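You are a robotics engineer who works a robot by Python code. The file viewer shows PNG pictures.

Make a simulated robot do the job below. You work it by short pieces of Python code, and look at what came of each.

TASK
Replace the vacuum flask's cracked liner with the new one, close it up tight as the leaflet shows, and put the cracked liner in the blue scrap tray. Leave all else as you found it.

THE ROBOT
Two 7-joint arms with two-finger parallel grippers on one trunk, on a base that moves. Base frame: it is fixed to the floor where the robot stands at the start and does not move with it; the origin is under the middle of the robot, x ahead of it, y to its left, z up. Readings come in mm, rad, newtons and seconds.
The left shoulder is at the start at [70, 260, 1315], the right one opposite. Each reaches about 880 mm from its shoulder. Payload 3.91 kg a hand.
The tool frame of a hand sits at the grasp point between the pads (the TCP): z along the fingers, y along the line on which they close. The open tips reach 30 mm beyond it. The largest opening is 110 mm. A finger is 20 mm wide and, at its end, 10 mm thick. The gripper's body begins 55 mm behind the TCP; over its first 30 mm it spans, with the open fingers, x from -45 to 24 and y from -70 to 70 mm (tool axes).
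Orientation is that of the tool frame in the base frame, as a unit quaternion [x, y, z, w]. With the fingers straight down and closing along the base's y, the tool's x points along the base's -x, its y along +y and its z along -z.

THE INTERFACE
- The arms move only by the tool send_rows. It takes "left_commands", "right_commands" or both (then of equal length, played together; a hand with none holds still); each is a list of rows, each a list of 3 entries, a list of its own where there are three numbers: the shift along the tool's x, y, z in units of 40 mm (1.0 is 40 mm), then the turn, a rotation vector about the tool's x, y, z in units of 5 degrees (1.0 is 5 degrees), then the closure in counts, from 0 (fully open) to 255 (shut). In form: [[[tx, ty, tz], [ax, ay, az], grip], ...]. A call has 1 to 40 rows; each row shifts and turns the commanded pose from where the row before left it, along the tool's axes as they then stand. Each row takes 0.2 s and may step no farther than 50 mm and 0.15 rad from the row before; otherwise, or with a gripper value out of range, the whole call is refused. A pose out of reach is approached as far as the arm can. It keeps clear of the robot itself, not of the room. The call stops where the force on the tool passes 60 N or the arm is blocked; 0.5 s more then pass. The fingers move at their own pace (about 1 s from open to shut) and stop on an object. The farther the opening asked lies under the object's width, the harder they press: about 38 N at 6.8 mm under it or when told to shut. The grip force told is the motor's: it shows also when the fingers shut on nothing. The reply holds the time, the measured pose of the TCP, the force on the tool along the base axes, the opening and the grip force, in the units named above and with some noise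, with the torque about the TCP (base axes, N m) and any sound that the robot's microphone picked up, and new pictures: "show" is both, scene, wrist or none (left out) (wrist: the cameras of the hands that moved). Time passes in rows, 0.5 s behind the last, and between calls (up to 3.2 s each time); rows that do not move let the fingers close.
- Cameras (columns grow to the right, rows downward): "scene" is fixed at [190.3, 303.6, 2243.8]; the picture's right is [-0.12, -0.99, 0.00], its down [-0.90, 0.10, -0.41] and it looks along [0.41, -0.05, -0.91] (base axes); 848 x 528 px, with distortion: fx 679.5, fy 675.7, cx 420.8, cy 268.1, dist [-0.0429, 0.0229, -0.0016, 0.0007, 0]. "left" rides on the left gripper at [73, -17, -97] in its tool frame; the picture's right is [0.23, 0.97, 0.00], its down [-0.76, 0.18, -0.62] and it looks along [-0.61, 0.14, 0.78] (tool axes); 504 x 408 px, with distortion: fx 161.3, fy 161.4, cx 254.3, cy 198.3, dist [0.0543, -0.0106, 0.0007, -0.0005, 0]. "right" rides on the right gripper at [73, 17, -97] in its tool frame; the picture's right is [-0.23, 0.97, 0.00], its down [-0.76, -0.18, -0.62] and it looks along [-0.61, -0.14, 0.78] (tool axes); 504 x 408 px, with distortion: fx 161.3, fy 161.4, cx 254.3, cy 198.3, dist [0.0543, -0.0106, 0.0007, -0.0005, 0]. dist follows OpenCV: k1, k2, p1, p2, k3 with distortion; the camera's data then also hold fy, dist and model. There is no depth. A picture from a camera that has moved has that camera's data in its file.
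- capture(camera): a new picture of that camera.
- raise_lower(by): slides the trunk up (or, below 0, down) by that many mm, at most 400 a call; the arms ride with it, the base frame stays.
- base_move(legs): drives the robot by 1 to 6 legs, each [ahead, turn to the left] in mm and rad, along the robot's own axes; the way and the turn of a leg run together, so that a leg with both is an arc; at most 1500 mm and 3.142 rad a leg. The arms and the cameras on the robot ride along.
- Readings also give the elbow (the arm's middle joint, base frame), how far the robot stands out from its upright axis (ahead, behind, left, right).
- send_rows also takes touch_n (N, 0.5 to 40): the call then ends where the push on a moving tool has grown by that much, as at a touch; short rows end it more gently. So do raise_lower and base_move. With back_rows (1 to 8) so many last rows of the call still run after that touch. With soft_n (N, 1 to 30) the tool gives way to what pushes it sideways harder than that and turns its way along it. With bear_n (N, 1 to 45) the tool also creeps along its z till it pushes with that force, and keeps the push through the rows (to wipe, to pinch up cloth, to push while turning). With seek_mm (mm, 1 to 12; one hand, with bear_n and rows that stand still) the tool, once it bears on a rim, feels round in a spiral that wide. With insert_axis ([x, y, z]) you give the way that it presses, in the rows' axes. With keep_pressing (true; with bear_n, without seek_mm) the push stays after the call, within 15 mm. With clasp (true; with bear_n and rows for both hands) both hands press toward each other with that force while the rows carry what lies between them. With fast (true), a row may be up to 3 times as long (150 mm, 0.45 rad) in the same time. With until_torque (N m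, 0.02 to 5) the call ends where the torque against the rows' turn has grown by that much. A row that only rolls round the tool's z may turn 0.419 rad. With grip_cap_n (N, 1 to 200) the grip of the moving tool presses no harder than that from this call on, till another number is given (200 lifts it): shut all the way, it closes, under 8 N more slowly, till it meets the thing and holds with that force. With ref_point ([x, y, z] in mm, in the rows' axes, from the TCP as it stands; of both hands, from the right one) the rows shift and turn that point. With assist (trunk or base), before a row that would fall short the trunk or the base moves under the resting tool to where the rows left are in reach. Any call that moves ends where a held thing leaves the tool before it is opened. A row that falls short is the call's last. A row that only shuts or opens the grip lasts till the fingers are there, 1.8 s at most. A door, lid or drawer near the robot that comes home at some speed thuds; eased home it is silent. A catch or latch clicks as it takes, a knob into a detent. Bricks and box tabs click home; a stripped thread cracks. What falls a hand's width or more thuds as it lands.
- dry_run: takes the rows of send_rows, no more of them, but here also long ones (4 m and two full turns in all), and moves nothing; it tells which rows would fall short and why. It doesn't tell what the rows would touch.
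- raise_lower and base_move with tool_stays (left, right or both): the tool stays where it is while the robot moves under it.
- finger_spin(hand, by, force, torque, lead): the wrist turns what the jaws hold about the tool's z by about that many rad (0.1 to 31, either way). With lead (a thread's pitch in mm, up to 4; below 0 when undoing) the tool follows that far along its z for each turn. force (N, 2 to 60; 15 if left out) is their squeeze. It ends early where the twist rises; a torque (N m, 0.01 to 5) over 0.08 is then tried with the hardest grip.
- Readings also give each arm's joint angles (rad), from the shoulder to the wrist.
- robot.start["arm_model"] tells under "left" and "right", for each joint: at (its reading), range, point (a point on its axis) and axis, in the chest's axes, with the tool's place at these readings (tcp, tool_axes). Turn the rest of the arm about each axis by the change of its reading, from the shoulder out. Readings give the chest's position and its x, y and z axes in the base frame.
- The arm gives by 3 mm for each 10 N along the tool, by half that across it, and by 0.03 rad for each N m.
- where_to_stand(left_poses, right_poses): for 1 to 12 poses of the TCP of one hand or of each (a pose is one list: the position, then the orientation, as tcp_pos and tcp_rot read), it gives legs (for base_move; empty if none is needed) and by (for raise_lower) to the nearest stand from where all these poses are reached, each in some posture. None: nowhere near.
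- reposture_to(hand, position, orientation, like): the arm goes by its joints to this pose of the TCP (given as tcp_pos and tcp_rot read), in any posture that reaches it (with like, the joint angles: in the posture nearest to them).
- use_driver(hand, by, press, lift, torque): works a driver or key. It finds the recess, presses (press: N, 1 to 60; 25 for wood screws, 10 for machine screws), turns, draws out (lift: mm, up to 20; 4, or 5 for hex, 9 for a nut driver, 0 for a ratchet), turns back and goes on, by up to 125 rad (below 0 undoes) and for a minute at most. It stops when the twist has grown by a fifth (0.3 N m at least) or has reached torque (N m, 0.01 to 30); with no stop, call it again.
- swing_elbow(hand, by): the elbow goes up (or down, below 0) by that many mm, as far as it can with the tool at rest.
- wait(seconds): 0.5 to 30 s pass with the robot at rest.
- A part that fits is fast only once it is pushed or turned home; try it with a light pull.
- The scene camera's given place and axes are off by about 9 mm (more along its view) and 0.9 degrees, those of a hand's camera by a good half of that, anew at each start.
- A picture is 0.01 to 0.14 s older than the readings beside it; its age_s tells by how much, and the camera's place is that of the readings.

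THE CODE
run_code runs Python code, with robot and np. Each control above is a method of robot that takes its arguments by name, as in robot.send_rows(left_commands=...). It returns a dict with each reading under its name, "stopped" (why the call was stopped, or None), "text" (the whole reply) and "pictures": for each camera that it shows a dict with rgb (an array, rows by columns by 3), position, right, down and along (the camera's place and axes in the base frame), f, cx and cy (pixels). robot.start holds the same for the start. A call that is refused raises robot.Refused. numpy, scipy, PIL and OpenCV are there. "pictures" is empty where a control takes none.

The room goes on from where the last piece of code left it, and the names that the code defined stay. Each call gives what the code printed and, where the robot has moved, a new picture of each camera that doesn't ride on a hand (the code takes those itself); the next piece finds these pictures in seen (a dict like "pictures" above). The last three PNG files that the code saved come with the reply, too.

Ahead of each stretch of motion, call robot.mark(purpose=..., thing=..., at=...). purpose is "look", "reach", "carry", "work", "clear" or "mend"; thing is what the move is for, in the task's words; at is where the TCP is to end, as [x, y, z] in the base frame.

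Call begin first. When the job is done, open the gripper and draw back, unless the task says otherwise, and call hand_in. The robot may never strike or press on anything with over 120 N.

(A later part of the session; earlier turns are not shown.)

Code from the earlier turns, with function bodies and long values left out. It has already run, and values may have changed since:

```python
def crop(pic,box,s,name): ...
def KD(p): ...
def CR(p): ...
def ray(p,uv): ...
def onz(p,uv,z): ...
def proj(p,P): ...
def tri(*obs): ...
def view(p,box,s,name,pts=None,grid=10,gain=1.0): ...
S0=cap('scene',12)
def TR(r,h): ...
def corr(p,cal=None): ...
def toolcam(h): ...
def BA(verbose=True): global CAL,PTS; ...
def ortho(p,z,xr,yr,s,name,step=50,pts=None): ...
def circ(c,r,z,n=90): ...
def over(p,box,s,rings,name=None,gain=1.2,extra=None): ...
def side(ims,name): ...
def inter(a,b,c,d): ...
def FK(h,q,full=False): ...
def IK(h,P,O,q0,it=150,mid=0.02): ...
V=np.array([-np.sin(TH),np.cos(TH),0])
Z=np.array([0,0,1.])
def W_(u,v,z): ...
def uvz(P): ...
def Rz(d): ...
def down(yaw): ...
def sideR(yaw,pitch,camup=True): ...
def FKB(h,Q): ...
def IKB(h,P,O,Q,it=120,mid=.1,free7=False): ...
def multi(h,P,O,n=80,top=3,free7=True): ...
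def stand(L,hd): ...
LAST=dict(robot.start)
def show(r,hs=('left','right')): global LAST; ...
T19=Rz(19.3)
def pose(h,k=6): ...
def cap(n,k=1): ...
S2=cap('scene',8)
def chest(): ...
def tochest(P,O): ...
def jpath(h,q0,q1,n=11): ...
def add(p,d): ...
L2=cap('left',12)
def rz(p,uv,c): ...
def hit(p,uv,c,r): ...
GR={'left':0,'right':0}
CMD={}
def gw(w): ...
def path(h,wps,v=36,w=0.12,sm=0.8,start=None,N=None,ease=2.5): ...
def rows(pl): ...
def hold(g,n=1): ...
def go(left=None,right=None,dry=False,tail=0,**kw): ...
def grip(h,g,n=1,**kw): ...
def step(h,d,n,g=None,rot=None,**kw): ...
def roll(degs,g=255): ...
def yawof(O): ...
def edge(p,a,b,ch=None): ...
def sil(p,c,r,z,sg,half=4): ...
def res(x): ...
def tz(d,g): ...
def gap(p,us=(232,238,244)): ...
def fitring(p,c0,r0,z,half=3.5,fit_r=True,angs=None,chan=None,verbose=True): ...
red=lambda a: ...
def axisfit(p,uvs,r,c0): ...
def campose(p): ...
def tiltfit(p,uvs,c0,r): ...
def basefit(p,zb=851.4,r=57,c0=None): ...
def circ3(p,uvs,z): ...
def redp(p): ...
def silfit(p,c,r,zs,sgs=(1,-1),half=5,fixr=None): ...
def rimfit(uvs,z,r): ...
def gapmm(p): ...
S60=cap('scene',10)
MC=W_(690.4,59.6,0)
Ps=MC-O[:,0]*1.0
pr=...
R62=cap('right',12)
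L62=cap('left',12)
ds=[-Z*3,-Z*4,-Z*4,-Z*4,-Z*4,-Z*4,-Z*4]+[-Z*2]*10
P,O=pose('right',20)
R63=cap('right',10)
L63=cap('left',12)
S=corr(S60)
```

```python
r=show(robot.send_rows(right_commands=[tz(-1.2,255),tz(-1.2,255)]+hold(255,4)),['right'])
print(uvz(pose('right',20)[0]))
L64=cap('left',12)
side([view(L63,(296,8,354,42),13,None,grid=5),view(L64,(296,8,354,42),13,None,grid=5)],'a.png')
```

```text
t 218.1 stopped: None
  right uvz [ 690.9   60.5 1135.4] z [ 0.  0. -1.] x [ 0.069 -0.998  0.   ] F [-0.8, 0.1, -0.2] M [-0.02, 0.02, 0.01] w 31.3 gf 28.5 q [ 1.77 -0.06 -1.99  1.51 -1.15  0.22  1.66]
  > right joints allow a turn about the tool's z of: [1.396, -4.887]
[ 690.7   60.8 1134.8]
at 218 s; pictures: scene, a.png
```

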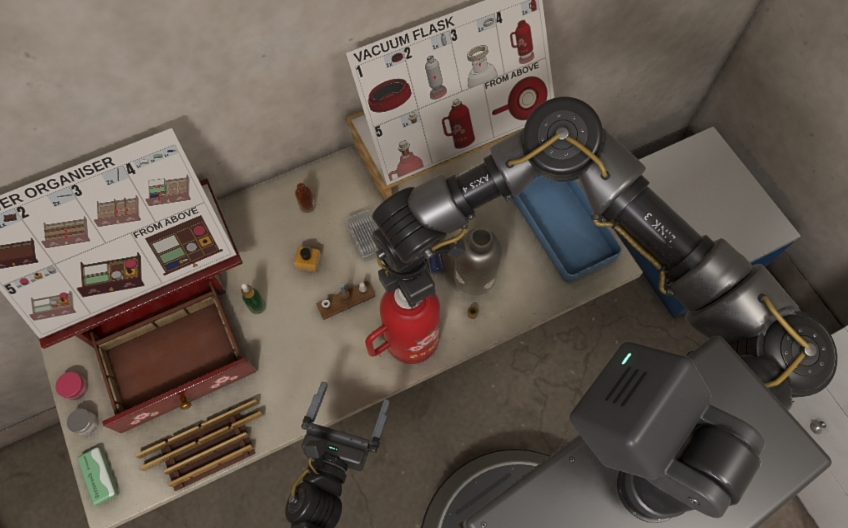

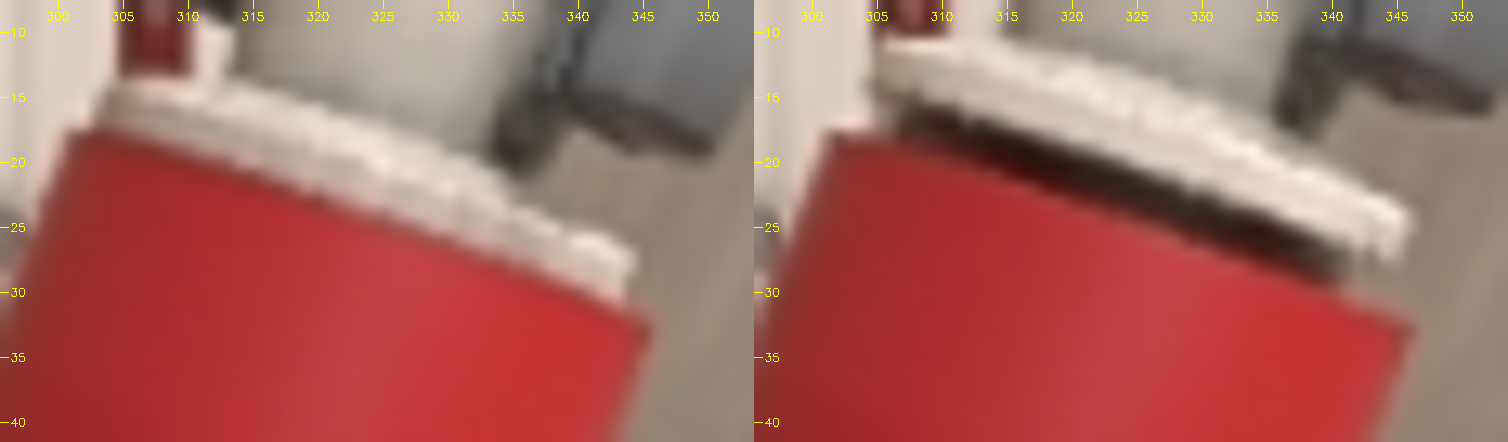

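```python
r=show(robot.send_rows(right_commands=[tz(1.3,255),tz(1.3,255)]),['right'])
r=show(robot.send_rows(right_commands=hold(255,3)+roll([-2,-3,-2])+hold(255,2),bear_n=30,until_torque=0.3),['right'])
print(uvz(pose('right',20)[0]))
L65=cap('left',12)
side([view(L63,(296,8,354,42),13,None,grid=5),view(L65,(296,8,354,42),13,None,grid=5)],'a.png')
```

```text
t 218.9 stopped: None
  right uvz [ 690.7   60.6 1132.4] z [ 0.  0. -1.] x [ 0.069 -0.998  0.   ] F [0.5, -1.2, 0.7] M [-0.04, 0.01, 0.03] w 31.3 gf 28.9 q [ 1.77 -0.07 -2.    1.51 -1.14  0.22  1.66]
  > right joints allow a turn about the tool's z of: [1.396, -4.887]
t 221.5 stopped: None
  right uvz [ 689.5   62.  1132.3] z [ 0.009  0.001 -1.   ] x [-0.05  -0.999 -0.002] F [0.9, -2.3, 29.2] M [-0.02, 0.05, 0.2] w 31.3 gf 28.2 q [ 1.75 -0.07 -1.97  1.5  -1.17  0.2   1.76]
  > right joints allow a turn about the tool's z of: [1.222, -5.061]
[ 688.9   59.6 1132.5]
at 222 s; pictures: scene, a.png
```

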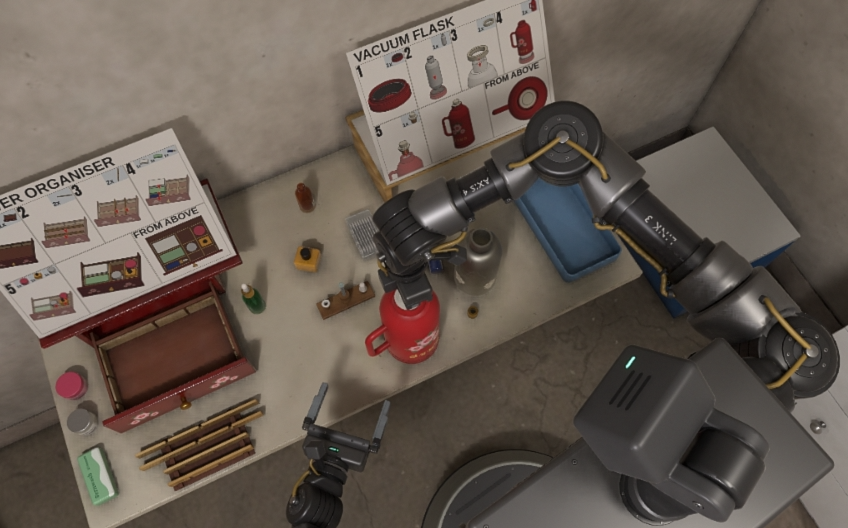

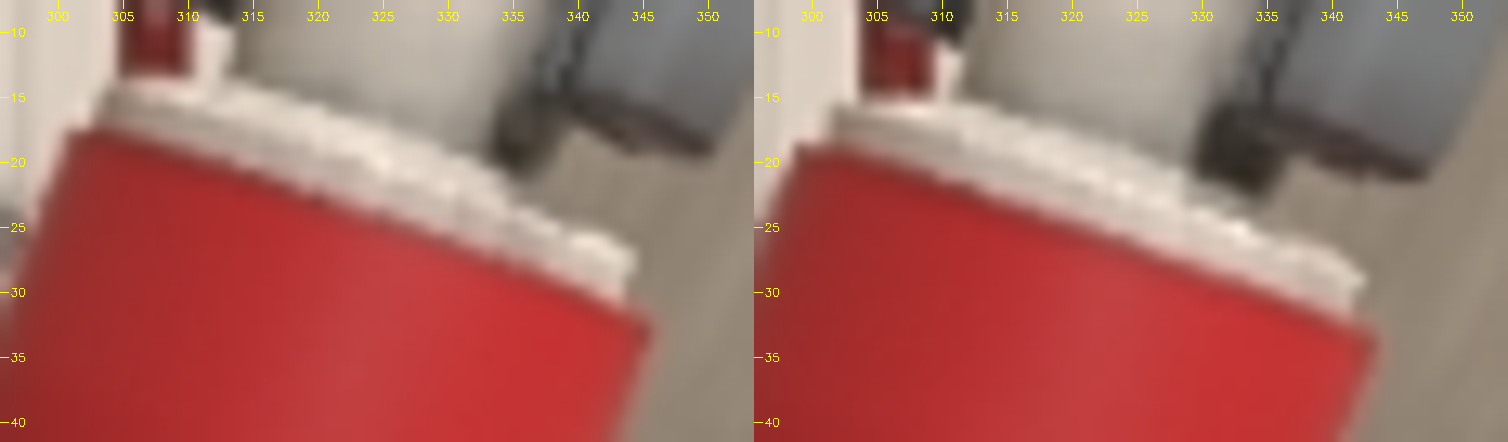

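```python
robot.mark(purpose='clear',thing="flask's stopper",at=(MC+Z*1185).round().tolist())
r=show(robot.wait(seconds=0.5),['right'])
Fz=r['right_force'][2]
rs=([tz(-(Fz-3)/3.2/3,255)]*3 if Fz>8 else [])+[tz(0,gw(56))]
r=show(robot.send_rows(right_commands=rs),['right']); GR['right']=gw(56); CMD.pop('right',None)
OLc=W_(744.8,-119.5,0); Ogr=T19@sideR(0,5,False)
Pgr=OLc+Z*962-Ogr[:,2]*18
Pr,Or=pose('right',10)
def tiltyaw(pitch,yaw,rollz): return T19@sideR(yaw,pitch,False)@Rz(-rollz)
pr=path('right',[(Pr+Z*48,Or,gw(60),20),(W_(672,-110,1195),tiltyaw(80,0,45),gw(80)),(W_(655,-215,1120),tiltyaw(55,5,12),0),(W_(635,-175,1010),tiltyaw(24,3,0),0),(Pgr-Ogr[:,2]*80,Ogr,0,24)],start=(Pr,Or),w=.13)
for P_,O_,g in pr[::2]: print(uvz(P_),(T19.T@O_[:,2]).round(2),(T19.T@O_[:,0]).round(2))
def clear(pl,c,rad,ztop):
    pts=np.array([[x,y,z] for x in(-10,10) for y in(-70,-55,55,70) for z in(30,0,-30)]+[[x,y,z] for x in(-45,24) for y in np.linspace(-70,70,7) for z in(-55,-85)]+[[73+a,17+b,-97+d] for a in(-15,15) for b in(-15,15) for d in(-25,10)]+[[60*np.cos(a),60*np.sin(a),z] for a in np.arange(0,6.2,.5) for z in(-135,-190)])
    out=[]
    for P_,O_,g in pl:
        X=P_+pts@O_.T; out.append(np.hypot(np.maximum(np.linalg.norm(X[:,:2]-c[:2],axis=1)-rad,0),np.maximum(X[:,2]-ztop,0)).min())
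    return np.round(out)
print(clear(pr,OLc,45,1078)); print(clear(pr,MC,57,1094))
go(right=pr,dry=True)
```

```text
t 222.0 stopped: None
  right uvz [ 689.5   62.  1132.3] z [ 0.01  -0.001 -1.   ] x [-0.051 -0.999  0.   ] F [-0.5, -1.7, 29.5] M [-0.02, -0.01, 0.18] w 31.3 gf 28.8 q [ 1.75 -0.07 -1.97  1.5  -1.17  0.2   1.77]
t 223.5 stopped: None
  right uvz [ 690.    60.9 1128.4] z [ 0.002  0.004 -1.   ] x [-0.056 -0.998 -0.004] F [0.6, 0.8, 0.2] M [0.03, 0.0, 0.01] w 56.6 gf 0.0 q [ 1.74 -0.06 -1.97  1.5  -1.17  0.2   1.77]
  > right joints allow a turn about the tool's z of: [1.222, -5.061]
[ 689.5   59.7 1127.7] [ 0.  0. -1.] [-0.05 -1.   -0.  ]
[ 689.5   59.7 1143. ] [ 0.  0. -1.] [-0.05 -1.   -0.  ]
[ 688.2   47.4 1176. ] [ 0.01  0.01 -1.  ] [-0.11 -0.99 -0.01]
[ 682.3  -10.3 1183.7] [ 0.07  0.02 -1.  ] [-0.35 -0.94 -0.04]
[ 676.2  -69.  1190.3] [ 0.13  0.01 -0.99] [-0.57 -0.82 -0.09]
[ 669.9 -122.9 1185.4] [ 0.23  0.02 -0.97] [-0.73 -0.66 -0.18]
[ 663.1 -165.1 1155.7] [ 0.39  0.05 -0.92] [-0.79 -0.5  -0.36]
[ 656.3 -205.3 1125.5] [ 0.54  0.06 -0.84] [-0.79 -0.32 -0.53]
[ 647.8 -200.7 1080.6] [ 0.72  0.07 -0.69] [-0.67 -0.19 -0.72]
[ 639.  -182.9 1031.9] [ 0.86  0.06 -0.5 ] [-0.5  -0.07 -0.86]
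[ 639.7 -153.4  994.7] [ 0.96  0.03 -0.29] [-0.29 -0.01 -0.96]
[ 646.8 -121.1  971.7] [ 1.   0.  -0.1] [-0.1 -0.  -1. ]
[123. 123. 126. 133. 126. 102.  86.  83.  87.  91.  86.  78.  63.  52.
  45.  39.  36.  35.  35.  35.  33.  36.  41.  42.]
[  4.   5.  19.  39.  51.  54.  58.  65.  75.  87.  94.  99. 109. 123.
 139. 142. 133. 124. 115. 104.  87.  67.  54.  53.]
23 rows; right hand would fall short: row 13, 14, 15, 16, 17, 18, 19, 20, 21, 22 (row 13: joint 3, 7 at its end (1 is at the shoulder); short by 22.0 mm and 0.122 rad; another posture of the arm reaches the last pose; with assist the robot looks for a place from which the rows are in reach)
at 223 s; pictures: scene
```

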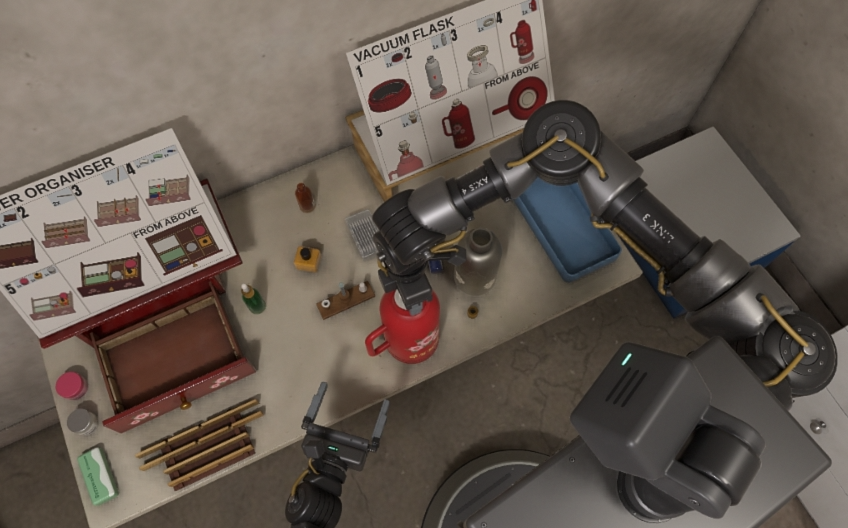

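```python
c,A=chest()
def jp(h,q0,q1,n=21):
    p,o,pts,ax=FKB(h,np.linspace(q0,q1,n)); return [(A@p[i]+c,A@o[i],0) for i in range(n)],pts@A.T+c
q0=np.array(LAST['right_joint angles'])
Ppre=Pgr-Ogr[:,2]*85
sols=multi('right',*tochest(Ppre,Ogr),n=150,top=5)
for P1,O1_ in ((Pr+Z*55,Or),(W_(660,-60,1190),Or),(W_(640,-150,1180),Or)):
    q1=IKB('right',*tochest(P1,O1_),[q0],mid=0)[0][0]
    for m,q,e in sols[:1]:
        pl_,pts=jp('right',q1,q)
        print(uvz(P1),q.round(2),round(m,2)); print(' liner',clear(pl_,OLc,45,1078)); print(' flask',clear(pl_,MC,57,1118))
        print([uvz(a[0]).round().tolist() for a in pl_[::4]])
```

```text
[ 689.5   59.7 1182.7] [-0.22  0.13 -0.77  1.71  0.92  0.02  0.05] 0.53
 liner [142. 179. 176. 191. 205. 221. 224. 230. 234. 235. 228. 210. 189. 164.
 142. 129. 103.  65.  20.   0.  45.]
 flask [35.  0. 25. 48. 43. 53. 68. 63. 57. 52. 41. 28. 18.  6.  0.  0.  0.  0.
  0.  0. 53.]
[[690.0, 60.0, 1183.0], [556.0, 203.0, 1138.0], [517.0, 280.0, 1198.0], [599.0, 252.0, 1223.0], [687.0, 109.0, 1126.0], [642.0, -120.0, 971.0]]
[ 660.  -60. 1190.] [-0.22  0.13 -0.77  1.71  0.92  0.02  0.05] 0.53
 liner [ 82.  87. 140. 153. 166. 181. 188. 191. 195. 196. 191. 181. 162. 143.
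 125. 115.  91.  52.   9.   0.  45.]
 flask [72. 15.  0. 14. 48. 63. 75. 78. 74. 64. 54. 40. 27. 20.  3.  0.  0.  0.
  0.  0. 53.]
[[660.0, -60.0, 1190.0], [544.0, 106.0, 1156.0], [511.0, 207.0, 1219.0], [594.0, 204.0, 1247.0], [688.0, 87.0, 1147.0], [642.0, -120.0, 971.0]]
[ 640. -150. 1180.] [-0.22  0.13 -0.77  1.71  0.92  0.02  0.05] 0.53
 liner [ 72.  49.  78. 120. 142. 152. 164. 163. 165. 166. 163. 157. 144. 128.
 114. 109.  80.  46.   3.   0.  45.]
 flask [149.  86.  36.  17.  26.  47.  59.  73.  74.  70.  61.  50.  40.  23.
  13.   2.   0.   0.   0.   0.  53.]
[[640.0, -150.0, 1180.0], [544.0, 33.0, 1147.0], [512.0, 155.0, 1206.0], [590.0, 174.0, 1241.0], [685.0, 74.0, 1151.0], [642.0, -120.0, 971.0]]
at 223 s; pictures: none, as the robot has not moved
```

```python
YA=62
Ogr=T19@sideR(YA,6); Pgr=OLc+Z*962-Ogr[:,2]*18
def ty(pitch,yaw,rollz): return T19@sideR(yaw,pitch)@Rz(-rollz)
def follow(h,pl,q0):
    q=np.array(q0); out=[]
    for P_,O_,g in pl:
        Q,e,a,m,pts=IKB(h,*tochest(P_,O_),[q],it=30,mid=0.05); q=Q[0]; out.append(np.r_[q,e,m])
    return np.array(out)
pr=path('right',[(Pr+Z*50,Or,gw(60),20),(W_(690,-90,1190),ty(85,YA,-110),gw(85)),(W_(680,-230,1140),ty(58,YA,-50),0),(W_(680,-245,1020),ty(25,YA,-8),0),(Pgr-Ogr[:,2]*85,Ogr,0,24)],start=(Pr,Or),w=.135)
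for P_,O_,g in pr[::3]: print(uvz(P_),(T19.T@O_[:,2]).round(2),(T19.T@O_[:,0]).round(2))
print(clear(pr,OLc,45,1078)); print(clear(pr,MC,57,1118))
f=follow('right',pr,q0); print(f[::4].round(2))
go(right=pr,dry=True)
Otr=T19@sideR(0,96); TC=W_(785,-367.5,0)
pt=path('right',[(Pgr+Z*45,Ogr,255,16),(W_(745,-270,1040),T19@sideR(40,42),255),(TC+Z*1010,T19@sideR(2,93),255),(TC+Z*960,Otr,255,16)],start=(Pgr,Ogr),w=.12)
f2=follow('right',pt,f[-1,:7]); print(f2[::3].round(2))
```

```text
[ 689.5   59.7 1127.7] [ 0.  0. -1.] [-0.05 -1.   -0.  ]
[ 689.5   59.5 1162. ] [ 0.  0. -1.] [-0.05 -1.   -0.  ]
[ 689.7    3.3 1182.3] [ 0.02  0.03 -1.  ] [ 0.24 -0.97 -0.02]
[ 689.9  -72.9 1188.5] [ 0.04  0.07 -1.  ] [ 0.6  -0.8  -0.03]
[ 687.3 -128.4 1176.3] [ 0.14  0.16 -0.98] [ 0.85 -0.53  0.04]
[ 683.7 -177.9 1158.6] [ 0.23  0.3  -0.92] [ 0.96 -0.22  0.17]
[ 680.3 -225.7 1139.6] [ 0.26  0.46 -0.85] [0.94 0.1  0.34]
[ 680.  -236.2 1090.5] [ 0.38  0.6  -0.7 ] [0.74 0.25 0.62]
[ 680.  -242.7 1038.2] [ 0.43  0.75 -0.5 ] [0.44 0.31 0.84]
[ 692.1 -219.5  985.7] [ 0.46  0.86 -0.19] [0.12 0.15 0.98]
[123. 123. 126. 133. 135. 124. 112. 102.  94.  89.  85.  79.  74.  73.
  74.  71.  69.  68.  68.  62.  55.  52.  55.  61.  67.  70.  63.  52.
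  46.  45.]
[  0.   0.   0.  14.  28.  32.  36.  41.  49.  60.  68.  73.  79.  87.
  98. 110. 124. 141. 154. 160. 163. 167. 172. 178. 184. 187. 178. 166.
 157. 156.]
[[ 1.74 -0.06 -1.97  1.51 -1.17  0.19  1.77  0.    0.3 ]
 [ 1.85 -0.03 -1.96  1.58 -1.17  0.27  1.76  0.    0.3 ]
 [ 1.92  0.26 -2.    1.9  -1.1   0.17  1.26  0.    0.37]
 [ 1.88  0.56 -1.99  2.14 -1.08 -0.08  0.68  0.    0.38]
 [ 1.69  0.94 -1.87  2.26 -0.96 -0.27 -0.13  0.    0.26]
 [ 1.31  1.23 -1.75  2.2  -0.53 -0.28 -1.1   0.    0.31]
 [ 0.87  1.23 -1.72  1.97  0.1   0.02 -1.93  0.    0.55]
 [ 0.56  0.94 -1.64  1.5   0.59  0.48 -2.17  0.    0.84]]
29 rows; every row is in reach
[[ 0.62  0.76 -1.62  1.38  0.53  0.41 -2.17  0.    0.84]
 [ 0.66  0.81 -1.63  1.49  0.51  0.35 -2.17  0.    0.83]
 [ 0.74  0.98 -1.64  1.73  0.35  0.07 -2.14  0.    0.78]
 [ 0.86  1.14 -1.6   1.92  0.03 -0.26 -1.96  0.    0.6 ]
 [ 1.02  1.16 -1.55  1.93 -0.44 -0.41 -1.59  0.    0.58]
 [ 1.15  1.05 -1.52  1.78 -0.89 -0.35 -1.21  0.    0.57]
 [ 1.27  0.91 -1.6   1.48 -1.19 -0.17 -1.02  0.    0.28]
 [ 1.33  0.76 -1.78  1.19 -1.22  0.02 -1.    0.    0.25]
 [ 1.3   0.71 -1.84  1.09 -1.17  0.07 -1.02  0.    0.29]]
at 223 s; pictures: scene
```

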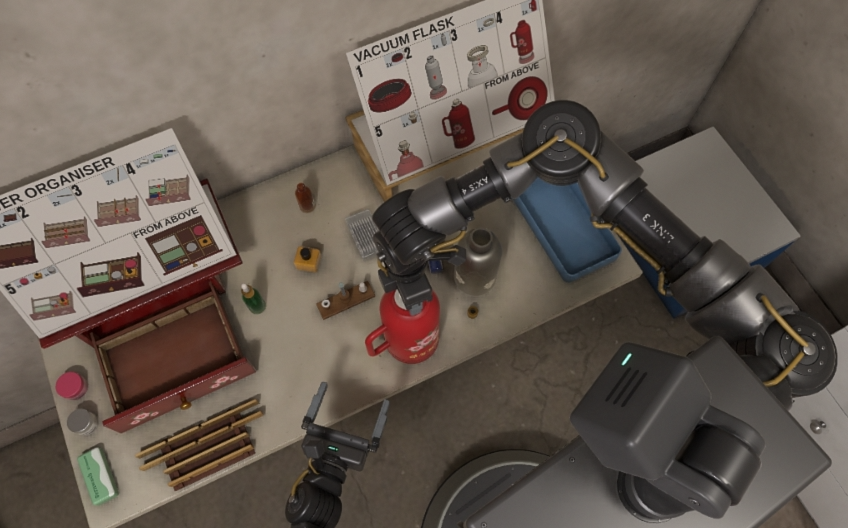

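```python
robot.mark(purpose='reach',thing="cracked liner",at=Pgr.round().tolist())
r=go(right=pr)
R66=cap('right',10);L66=cap('left',12);S66=cap('scene',8)
over(R66,(110,0,400,240),4.5,[(OLc,45,1021),(OLc,45,960),(OLc,45,890),(OLc,21.5,1049)],'a.png')
view(L66,(210,0,400,215),4.5,'b.png')
```

```text
t 229.7 stopped: None
  right uvz [ 697.3 -209.1  975.1] z [ 0.472  0.875 -0.107] x [0.051 0.094 0.994] F [-0.3, 0.1, -0.8] M [-0.01, -0.01, 0.03] w 109.6 gf 0.1 q [ 0.73  0.89 -1.99  1.44  0.86  0.41 -2.03]
  > right joints allow a turn about the tool's z of: [6.109, -1.047]
   err right [0.6 0.8 2.3] [-0.12  0.1  -0.32]
at 230 s; pictures: scene, a.png, b.png
```

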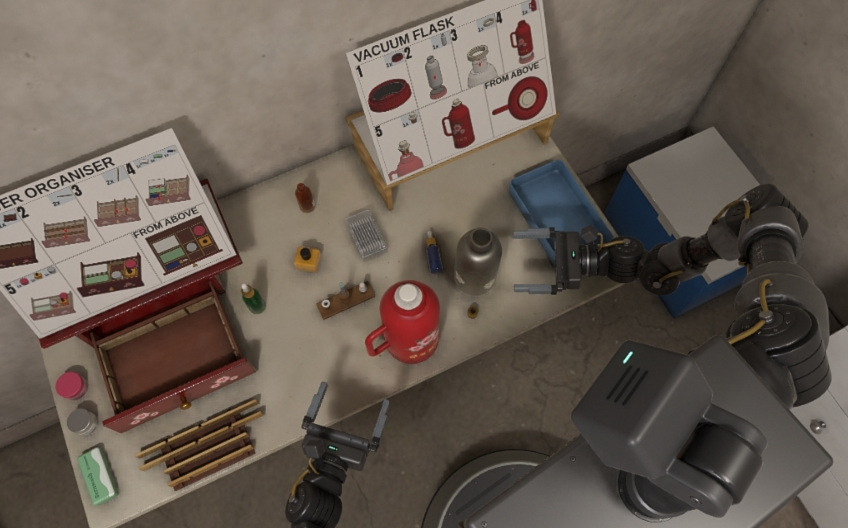

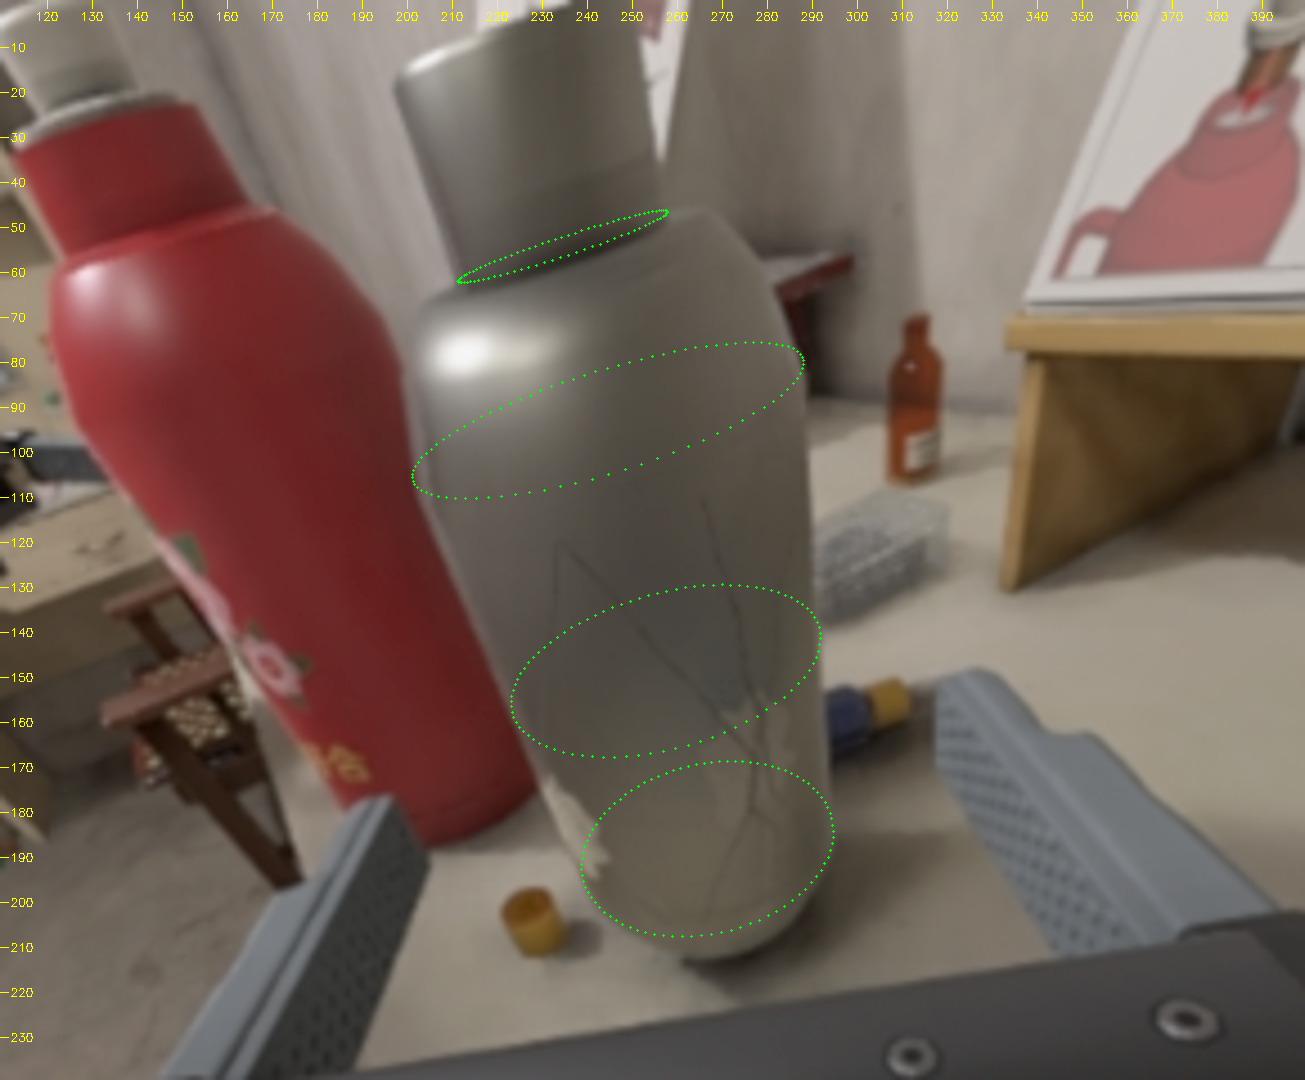

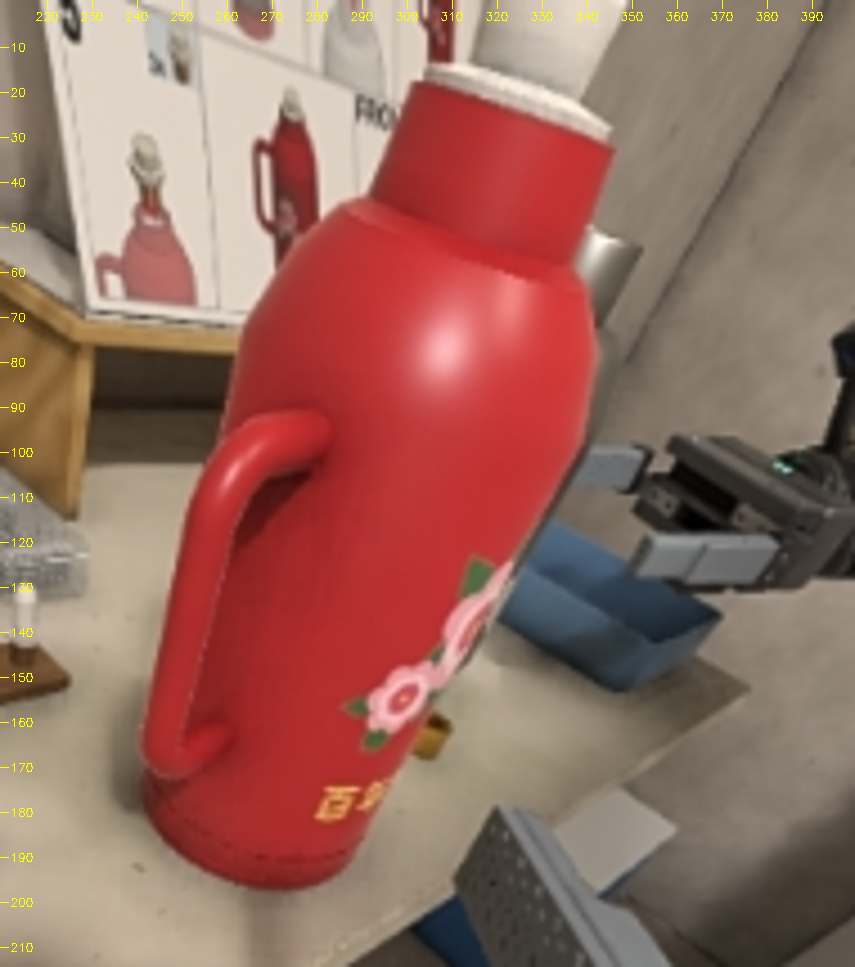

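```python
CMD.pop('right',None)
r=go(right=path('right',[(Pgr,Ogr,gw(104))],v=18))
grip('right',255,grip_cap_n=22)
R67=cap('right',6); P,O=pose('right',20); print(uvz(P))
assert 84<LAST['right_grip_width']<93
robot.mark(purpose='carry',thing="cracked liner",at=(TC+Z*917).round().tolist())
pt=path('right',[(P+Z*48,O,255,14),(W_(745,-270,1042),T19@sideR(40,42),255),(TC+Z*1005,T19@sideR(2,93),255),(TC+Z*968,Otr,255,14)],start=(P,O),w=.11,v=28)
go(right=pt,dry=True); r=go(right=pt)
R68=cap('right',10);L68=cap('left',12);S68=cap('scene',8)
side([view(R67,(130,0,380,240),3.2,None),view(R68,(130,0,380,240),3.2,None)],'a.png')
side([view(S68,(490,130,660,310),5,None),view(L68,(305,90,400,175),8,None)],'b.png')
```

```text
t 231.9 stopped: None
  right uvz [ 737.  -134.8  961.8] z [ 0.466  0.878 -0.105] x [0.05  0.092 0.994] F [-0.6, 0.3, 0.7] M [-0.03, 0.03, -0.02] w 104.4 gf 0.1 q [ 0.76  0.72 -1.93  1.32  0.78  0.35 -2.01]
  > right joints allow a turn about the tool's z of: [6.283, -1.222]
   err right [ 0.6  0.6 -2.1] [-0.01  0.07  0.02]
t 233.1 stopped: None
  right uvz [ 737.6 -134.1  963.7] z [ 0.467  0.878 -0.103] x [0.044 0.093 0.995] F [-0.6, 1.1, 0.1] M [0.06, -0.01, 0.02] w 89.7 gf 23.0 q [ 0.76  0.72 -1.93  1.32  0.78  0.35 -2.01]
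  > right joints allow a turn about the tool's z of: [6.283, -1.222]
[ 738.2 -135.8  963.5]
25 rows; every row is in reach
t 238.6 stopped: None
  right uvz [ 783.1 -365.8  968.4] z [-0.107  0.004 -0.994] x [ 0.994 -0.003 -0.107] F [0.3, -0.7, -2.4] M [0.01, -0.03, 0.04] w 89.8 gf 22.1 q [ 1.41  0.7  -2.09  1.17 -1.03  0.18 -0.89]
  > right joints allow a turn about the tool's z of: [4.189, -2.269]
   err right [-1.9  1.7  0.4] [ 0.22  0.12 -0.18]
at 239 s; pictures: scene, a.png, b.png
```

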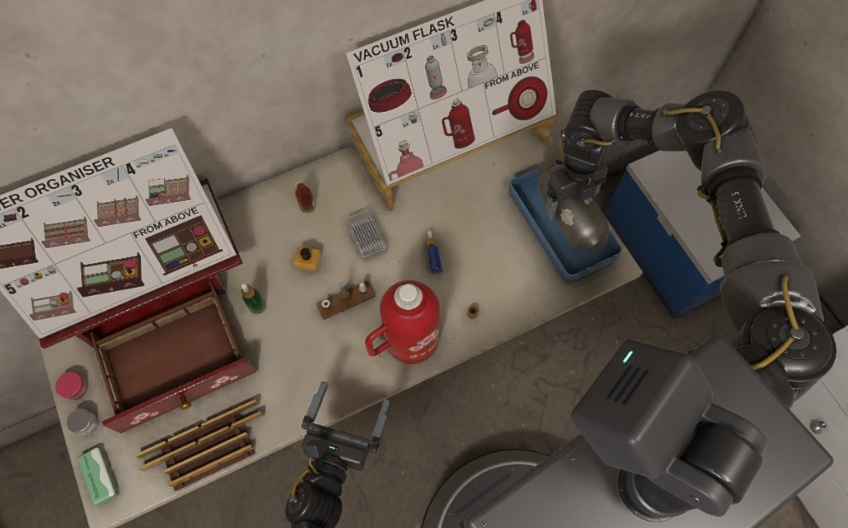

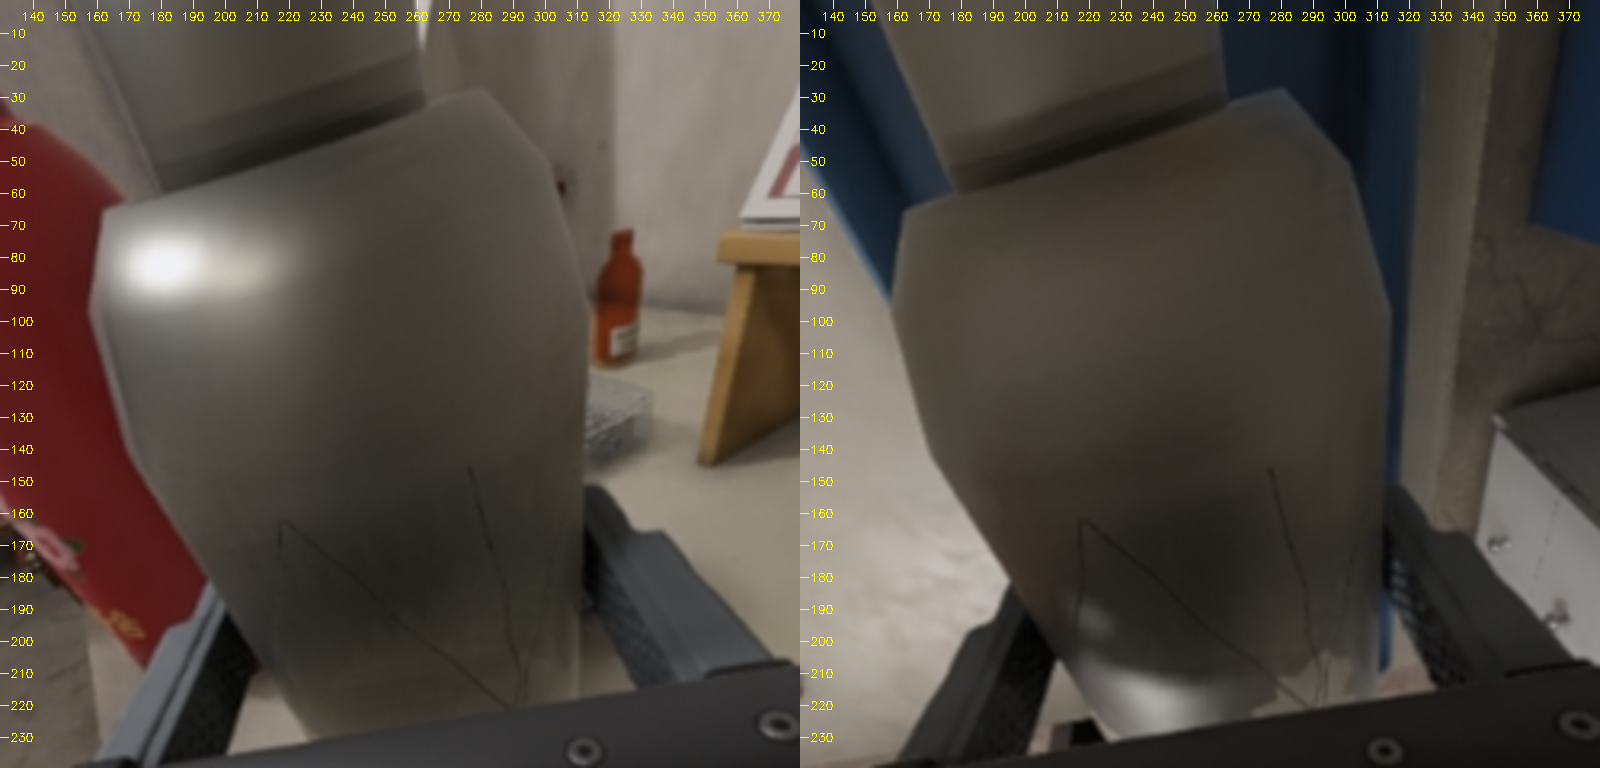

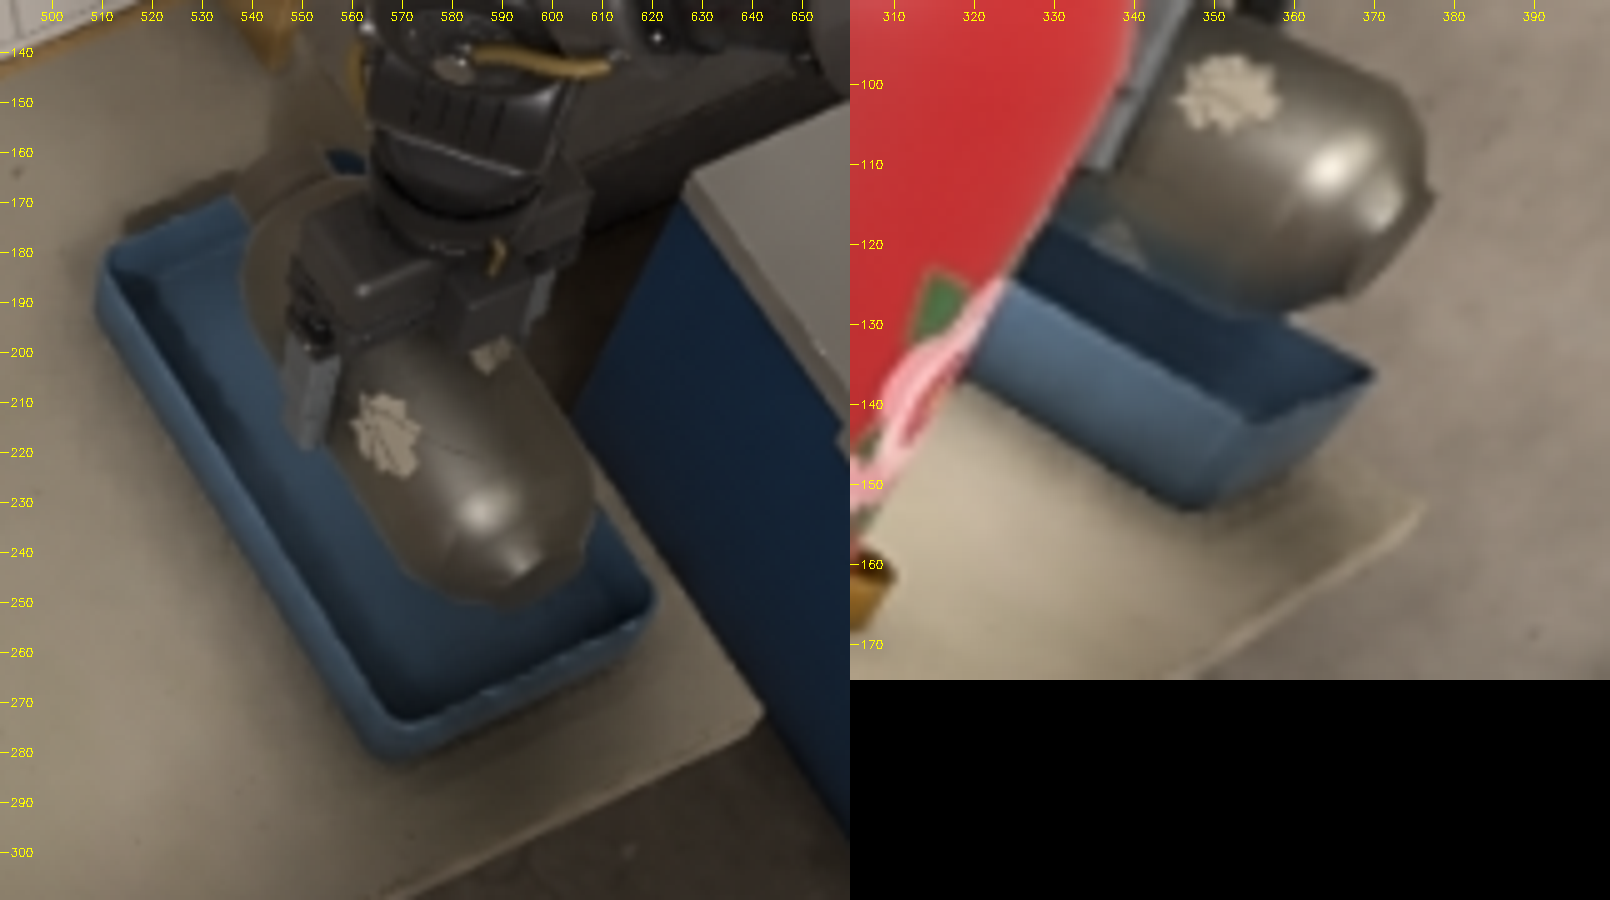

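```python
q=corr(R68); a=[uvz(onz(q,uv,892)) for uv in((131,47),(157,94),(323,40),(319,130))]; print(a)
vc=np.mean([x[1] for x in a]); P,O=campose(R68); print(vc,uvz(P))
assert abs(vc+367)<6
vt=0.5*(vc-367.5)
r=go(right=path('right',[(W_(786.5,vt,926),Otr,255,9),(W_(786.5,vt,908),Otr,255,2.5)],start=(P,O),ease=2),touch_n=4)
S69=cap('scene',8);L69=cap('left',10); print(uvz(pose('right',20)[0]))
side([view(S69,(490,130,660,310),5,None),view(L69,(305,90,400,175),8,None)],'b.png')
```

```text
[array([ 879.1, -295.9,  892. ]), array([ 849.7, -294.9,  892. ]), array([ 851. , -434.6,  892. ]), array([ 783.7, -435.9,  892. ])]
-365.32500000000005 [ 783.  -366.6  968.3]
t 242.0 stopped: stopped in row 11 (right hand): the force on the tool changed by as much as was asked; the commanded pose now lies on the row's line, as far along as the tool got
  right uvz [ 787.7 -364.8  917.9] z [-0.104 -0.006 -0.995] x [ 0.995 -0.005 -0.104] F [-0.5, 0.3, -1.8] M [-0.01, 0.01, 0.0] w 89.8 gf 22.9 q [ 1.3   0.61 -2.1   0.99 -0.95  0.21 -0.94]
  > right joints allow a turn about the tool's z of: [4.538, -2.269]
  > stopped in row 11 (right hand): the force on the tool changed by as much as was asked; the commanded pose now lies on the row's line, as far along as the tool got
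[ 788.1 -366.7  916.4]
at 242 s; pictures: scene, b.png
```

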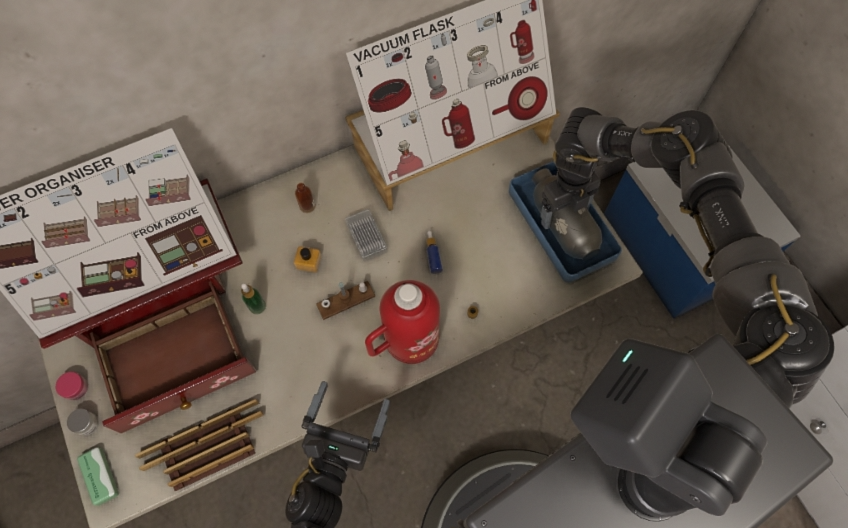

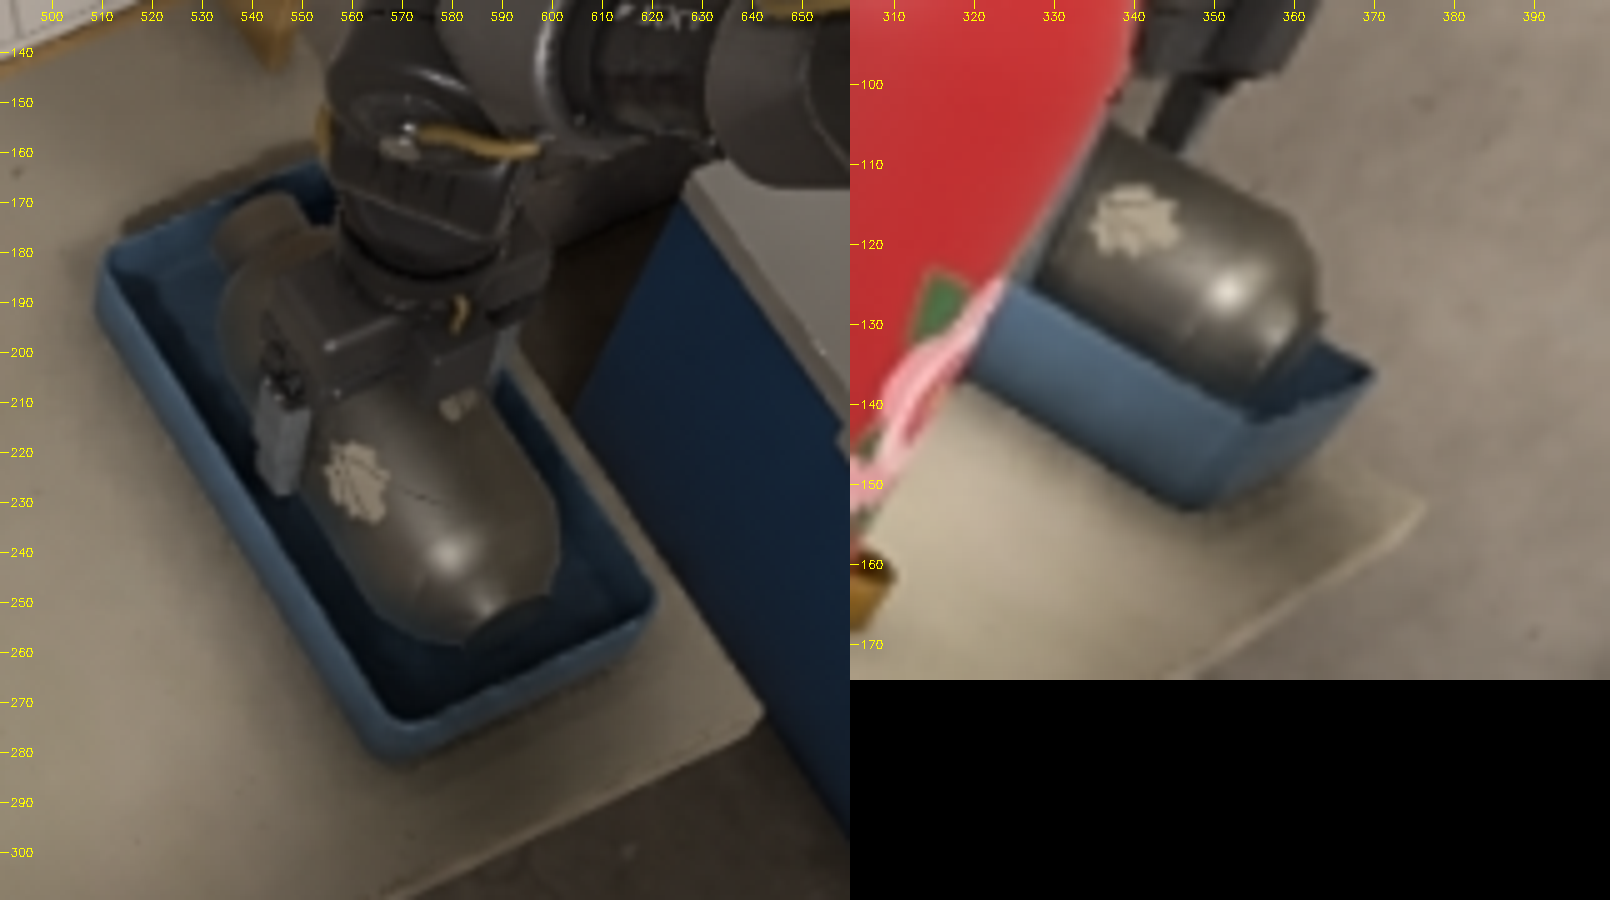

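```python
robot.mark(purpose='clear',thing="cracked liner",at=W_(640,-400,1110).round().tolist())
r=show(robot.send_rows(right_commands=[tz(.8,255),tz(0,gw(101))]),['right']); GR['right']=gw(101); CMD.pop('right',None)
P,O=pose('right',10)
pr=path('right',[(P+Z*45,O,gw(102),14),(P+Z*110,O,0,26),(W_(640,-400,1110),T19@sideR(10,78),0)],start=(P,O))
go(right=pr,dry=True); r=go(right=pr)
r=show(robot.wait(seconds=1.0))
S70=cap('scene',12);L70=cap('left',12);R70=cap('right',8)
side([view(S0,(220,150,650,400),2.2,None,grid=0),view(S70,(220,150,650,400),2.2,None,grid=0)],'a.png')
side([view(R70,(130,0,380,240),3.2,None,grid=0,gain=1.3),view(L70,(210,0,400,215),3.6,None,grid=0)],'b.png')
side([view(S2,(20,300,290,528),3,None,grid=0),view(S70,(20,300,290,528),3,None,grid=0)],'c.png')
```

```text
t 242.7 stopped: None
  right uvz [ 787.5 -366.7  915.7] z [-0.102 -0.007 -0.995] x [ 0.995 -0.001 -0.102] F [-1.2, 0.0, -0.2] M [0.01, -0.04, -0.01] w 101.7 gf 0.0 q [ 1.3   0.61 -2.1   0.99 -0.95  0.21 -0.94]
  > right joints allow a turn about the tool's z of: [4.538, -2.269]
13 rows; every row is in reach
t 245.9 stopped: None
  right uvz [ 637.2 -403.6 1111.3] z [ 0.202  0.036 -0.979] x [0.964 0.171 0.206] F [-0.2, 0.1, -0.3] M [0.02, -0.02, 0.01] w 109.4 gf 0.0 q [ 1.7   1.33 -1.99  2.23 -1.17 -0.31 -0.76]
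  > right joints allow a turn about the tool's z of: [3.665, -2.094]
   err right [-2.8 -3.6  1.3] [-0.04  0.13  0.06]
t 246.9 stopped: None
  left uvz [ 573.7  236.6 1003.6] z [ 0.733 -0.661 -0.158] x [ 0.118 -0.106  0.987] F [0.7, -0.7, 0.0] M [-0.01, -0.01, 0.05] w 109.9 gf 0.1 q [ 0.38  0.95 -1.48  1.84  0.49  0.18 -2.43]
  right uvz [ 638.3 -403.1 1115. ] z [ 0.202  0.036 -0.979] x [0.964 0.171 0.206] F [-0.7, 1.2, 0.0] M [0.01, 0.02, 0.01] w 109.4 gf 0.1 q [ 1.71  1.33 -1.99  2.23 -1.18 -0.3  -0.76]
at 247 s; pictures: scene, a.png, b.png, c.png
```

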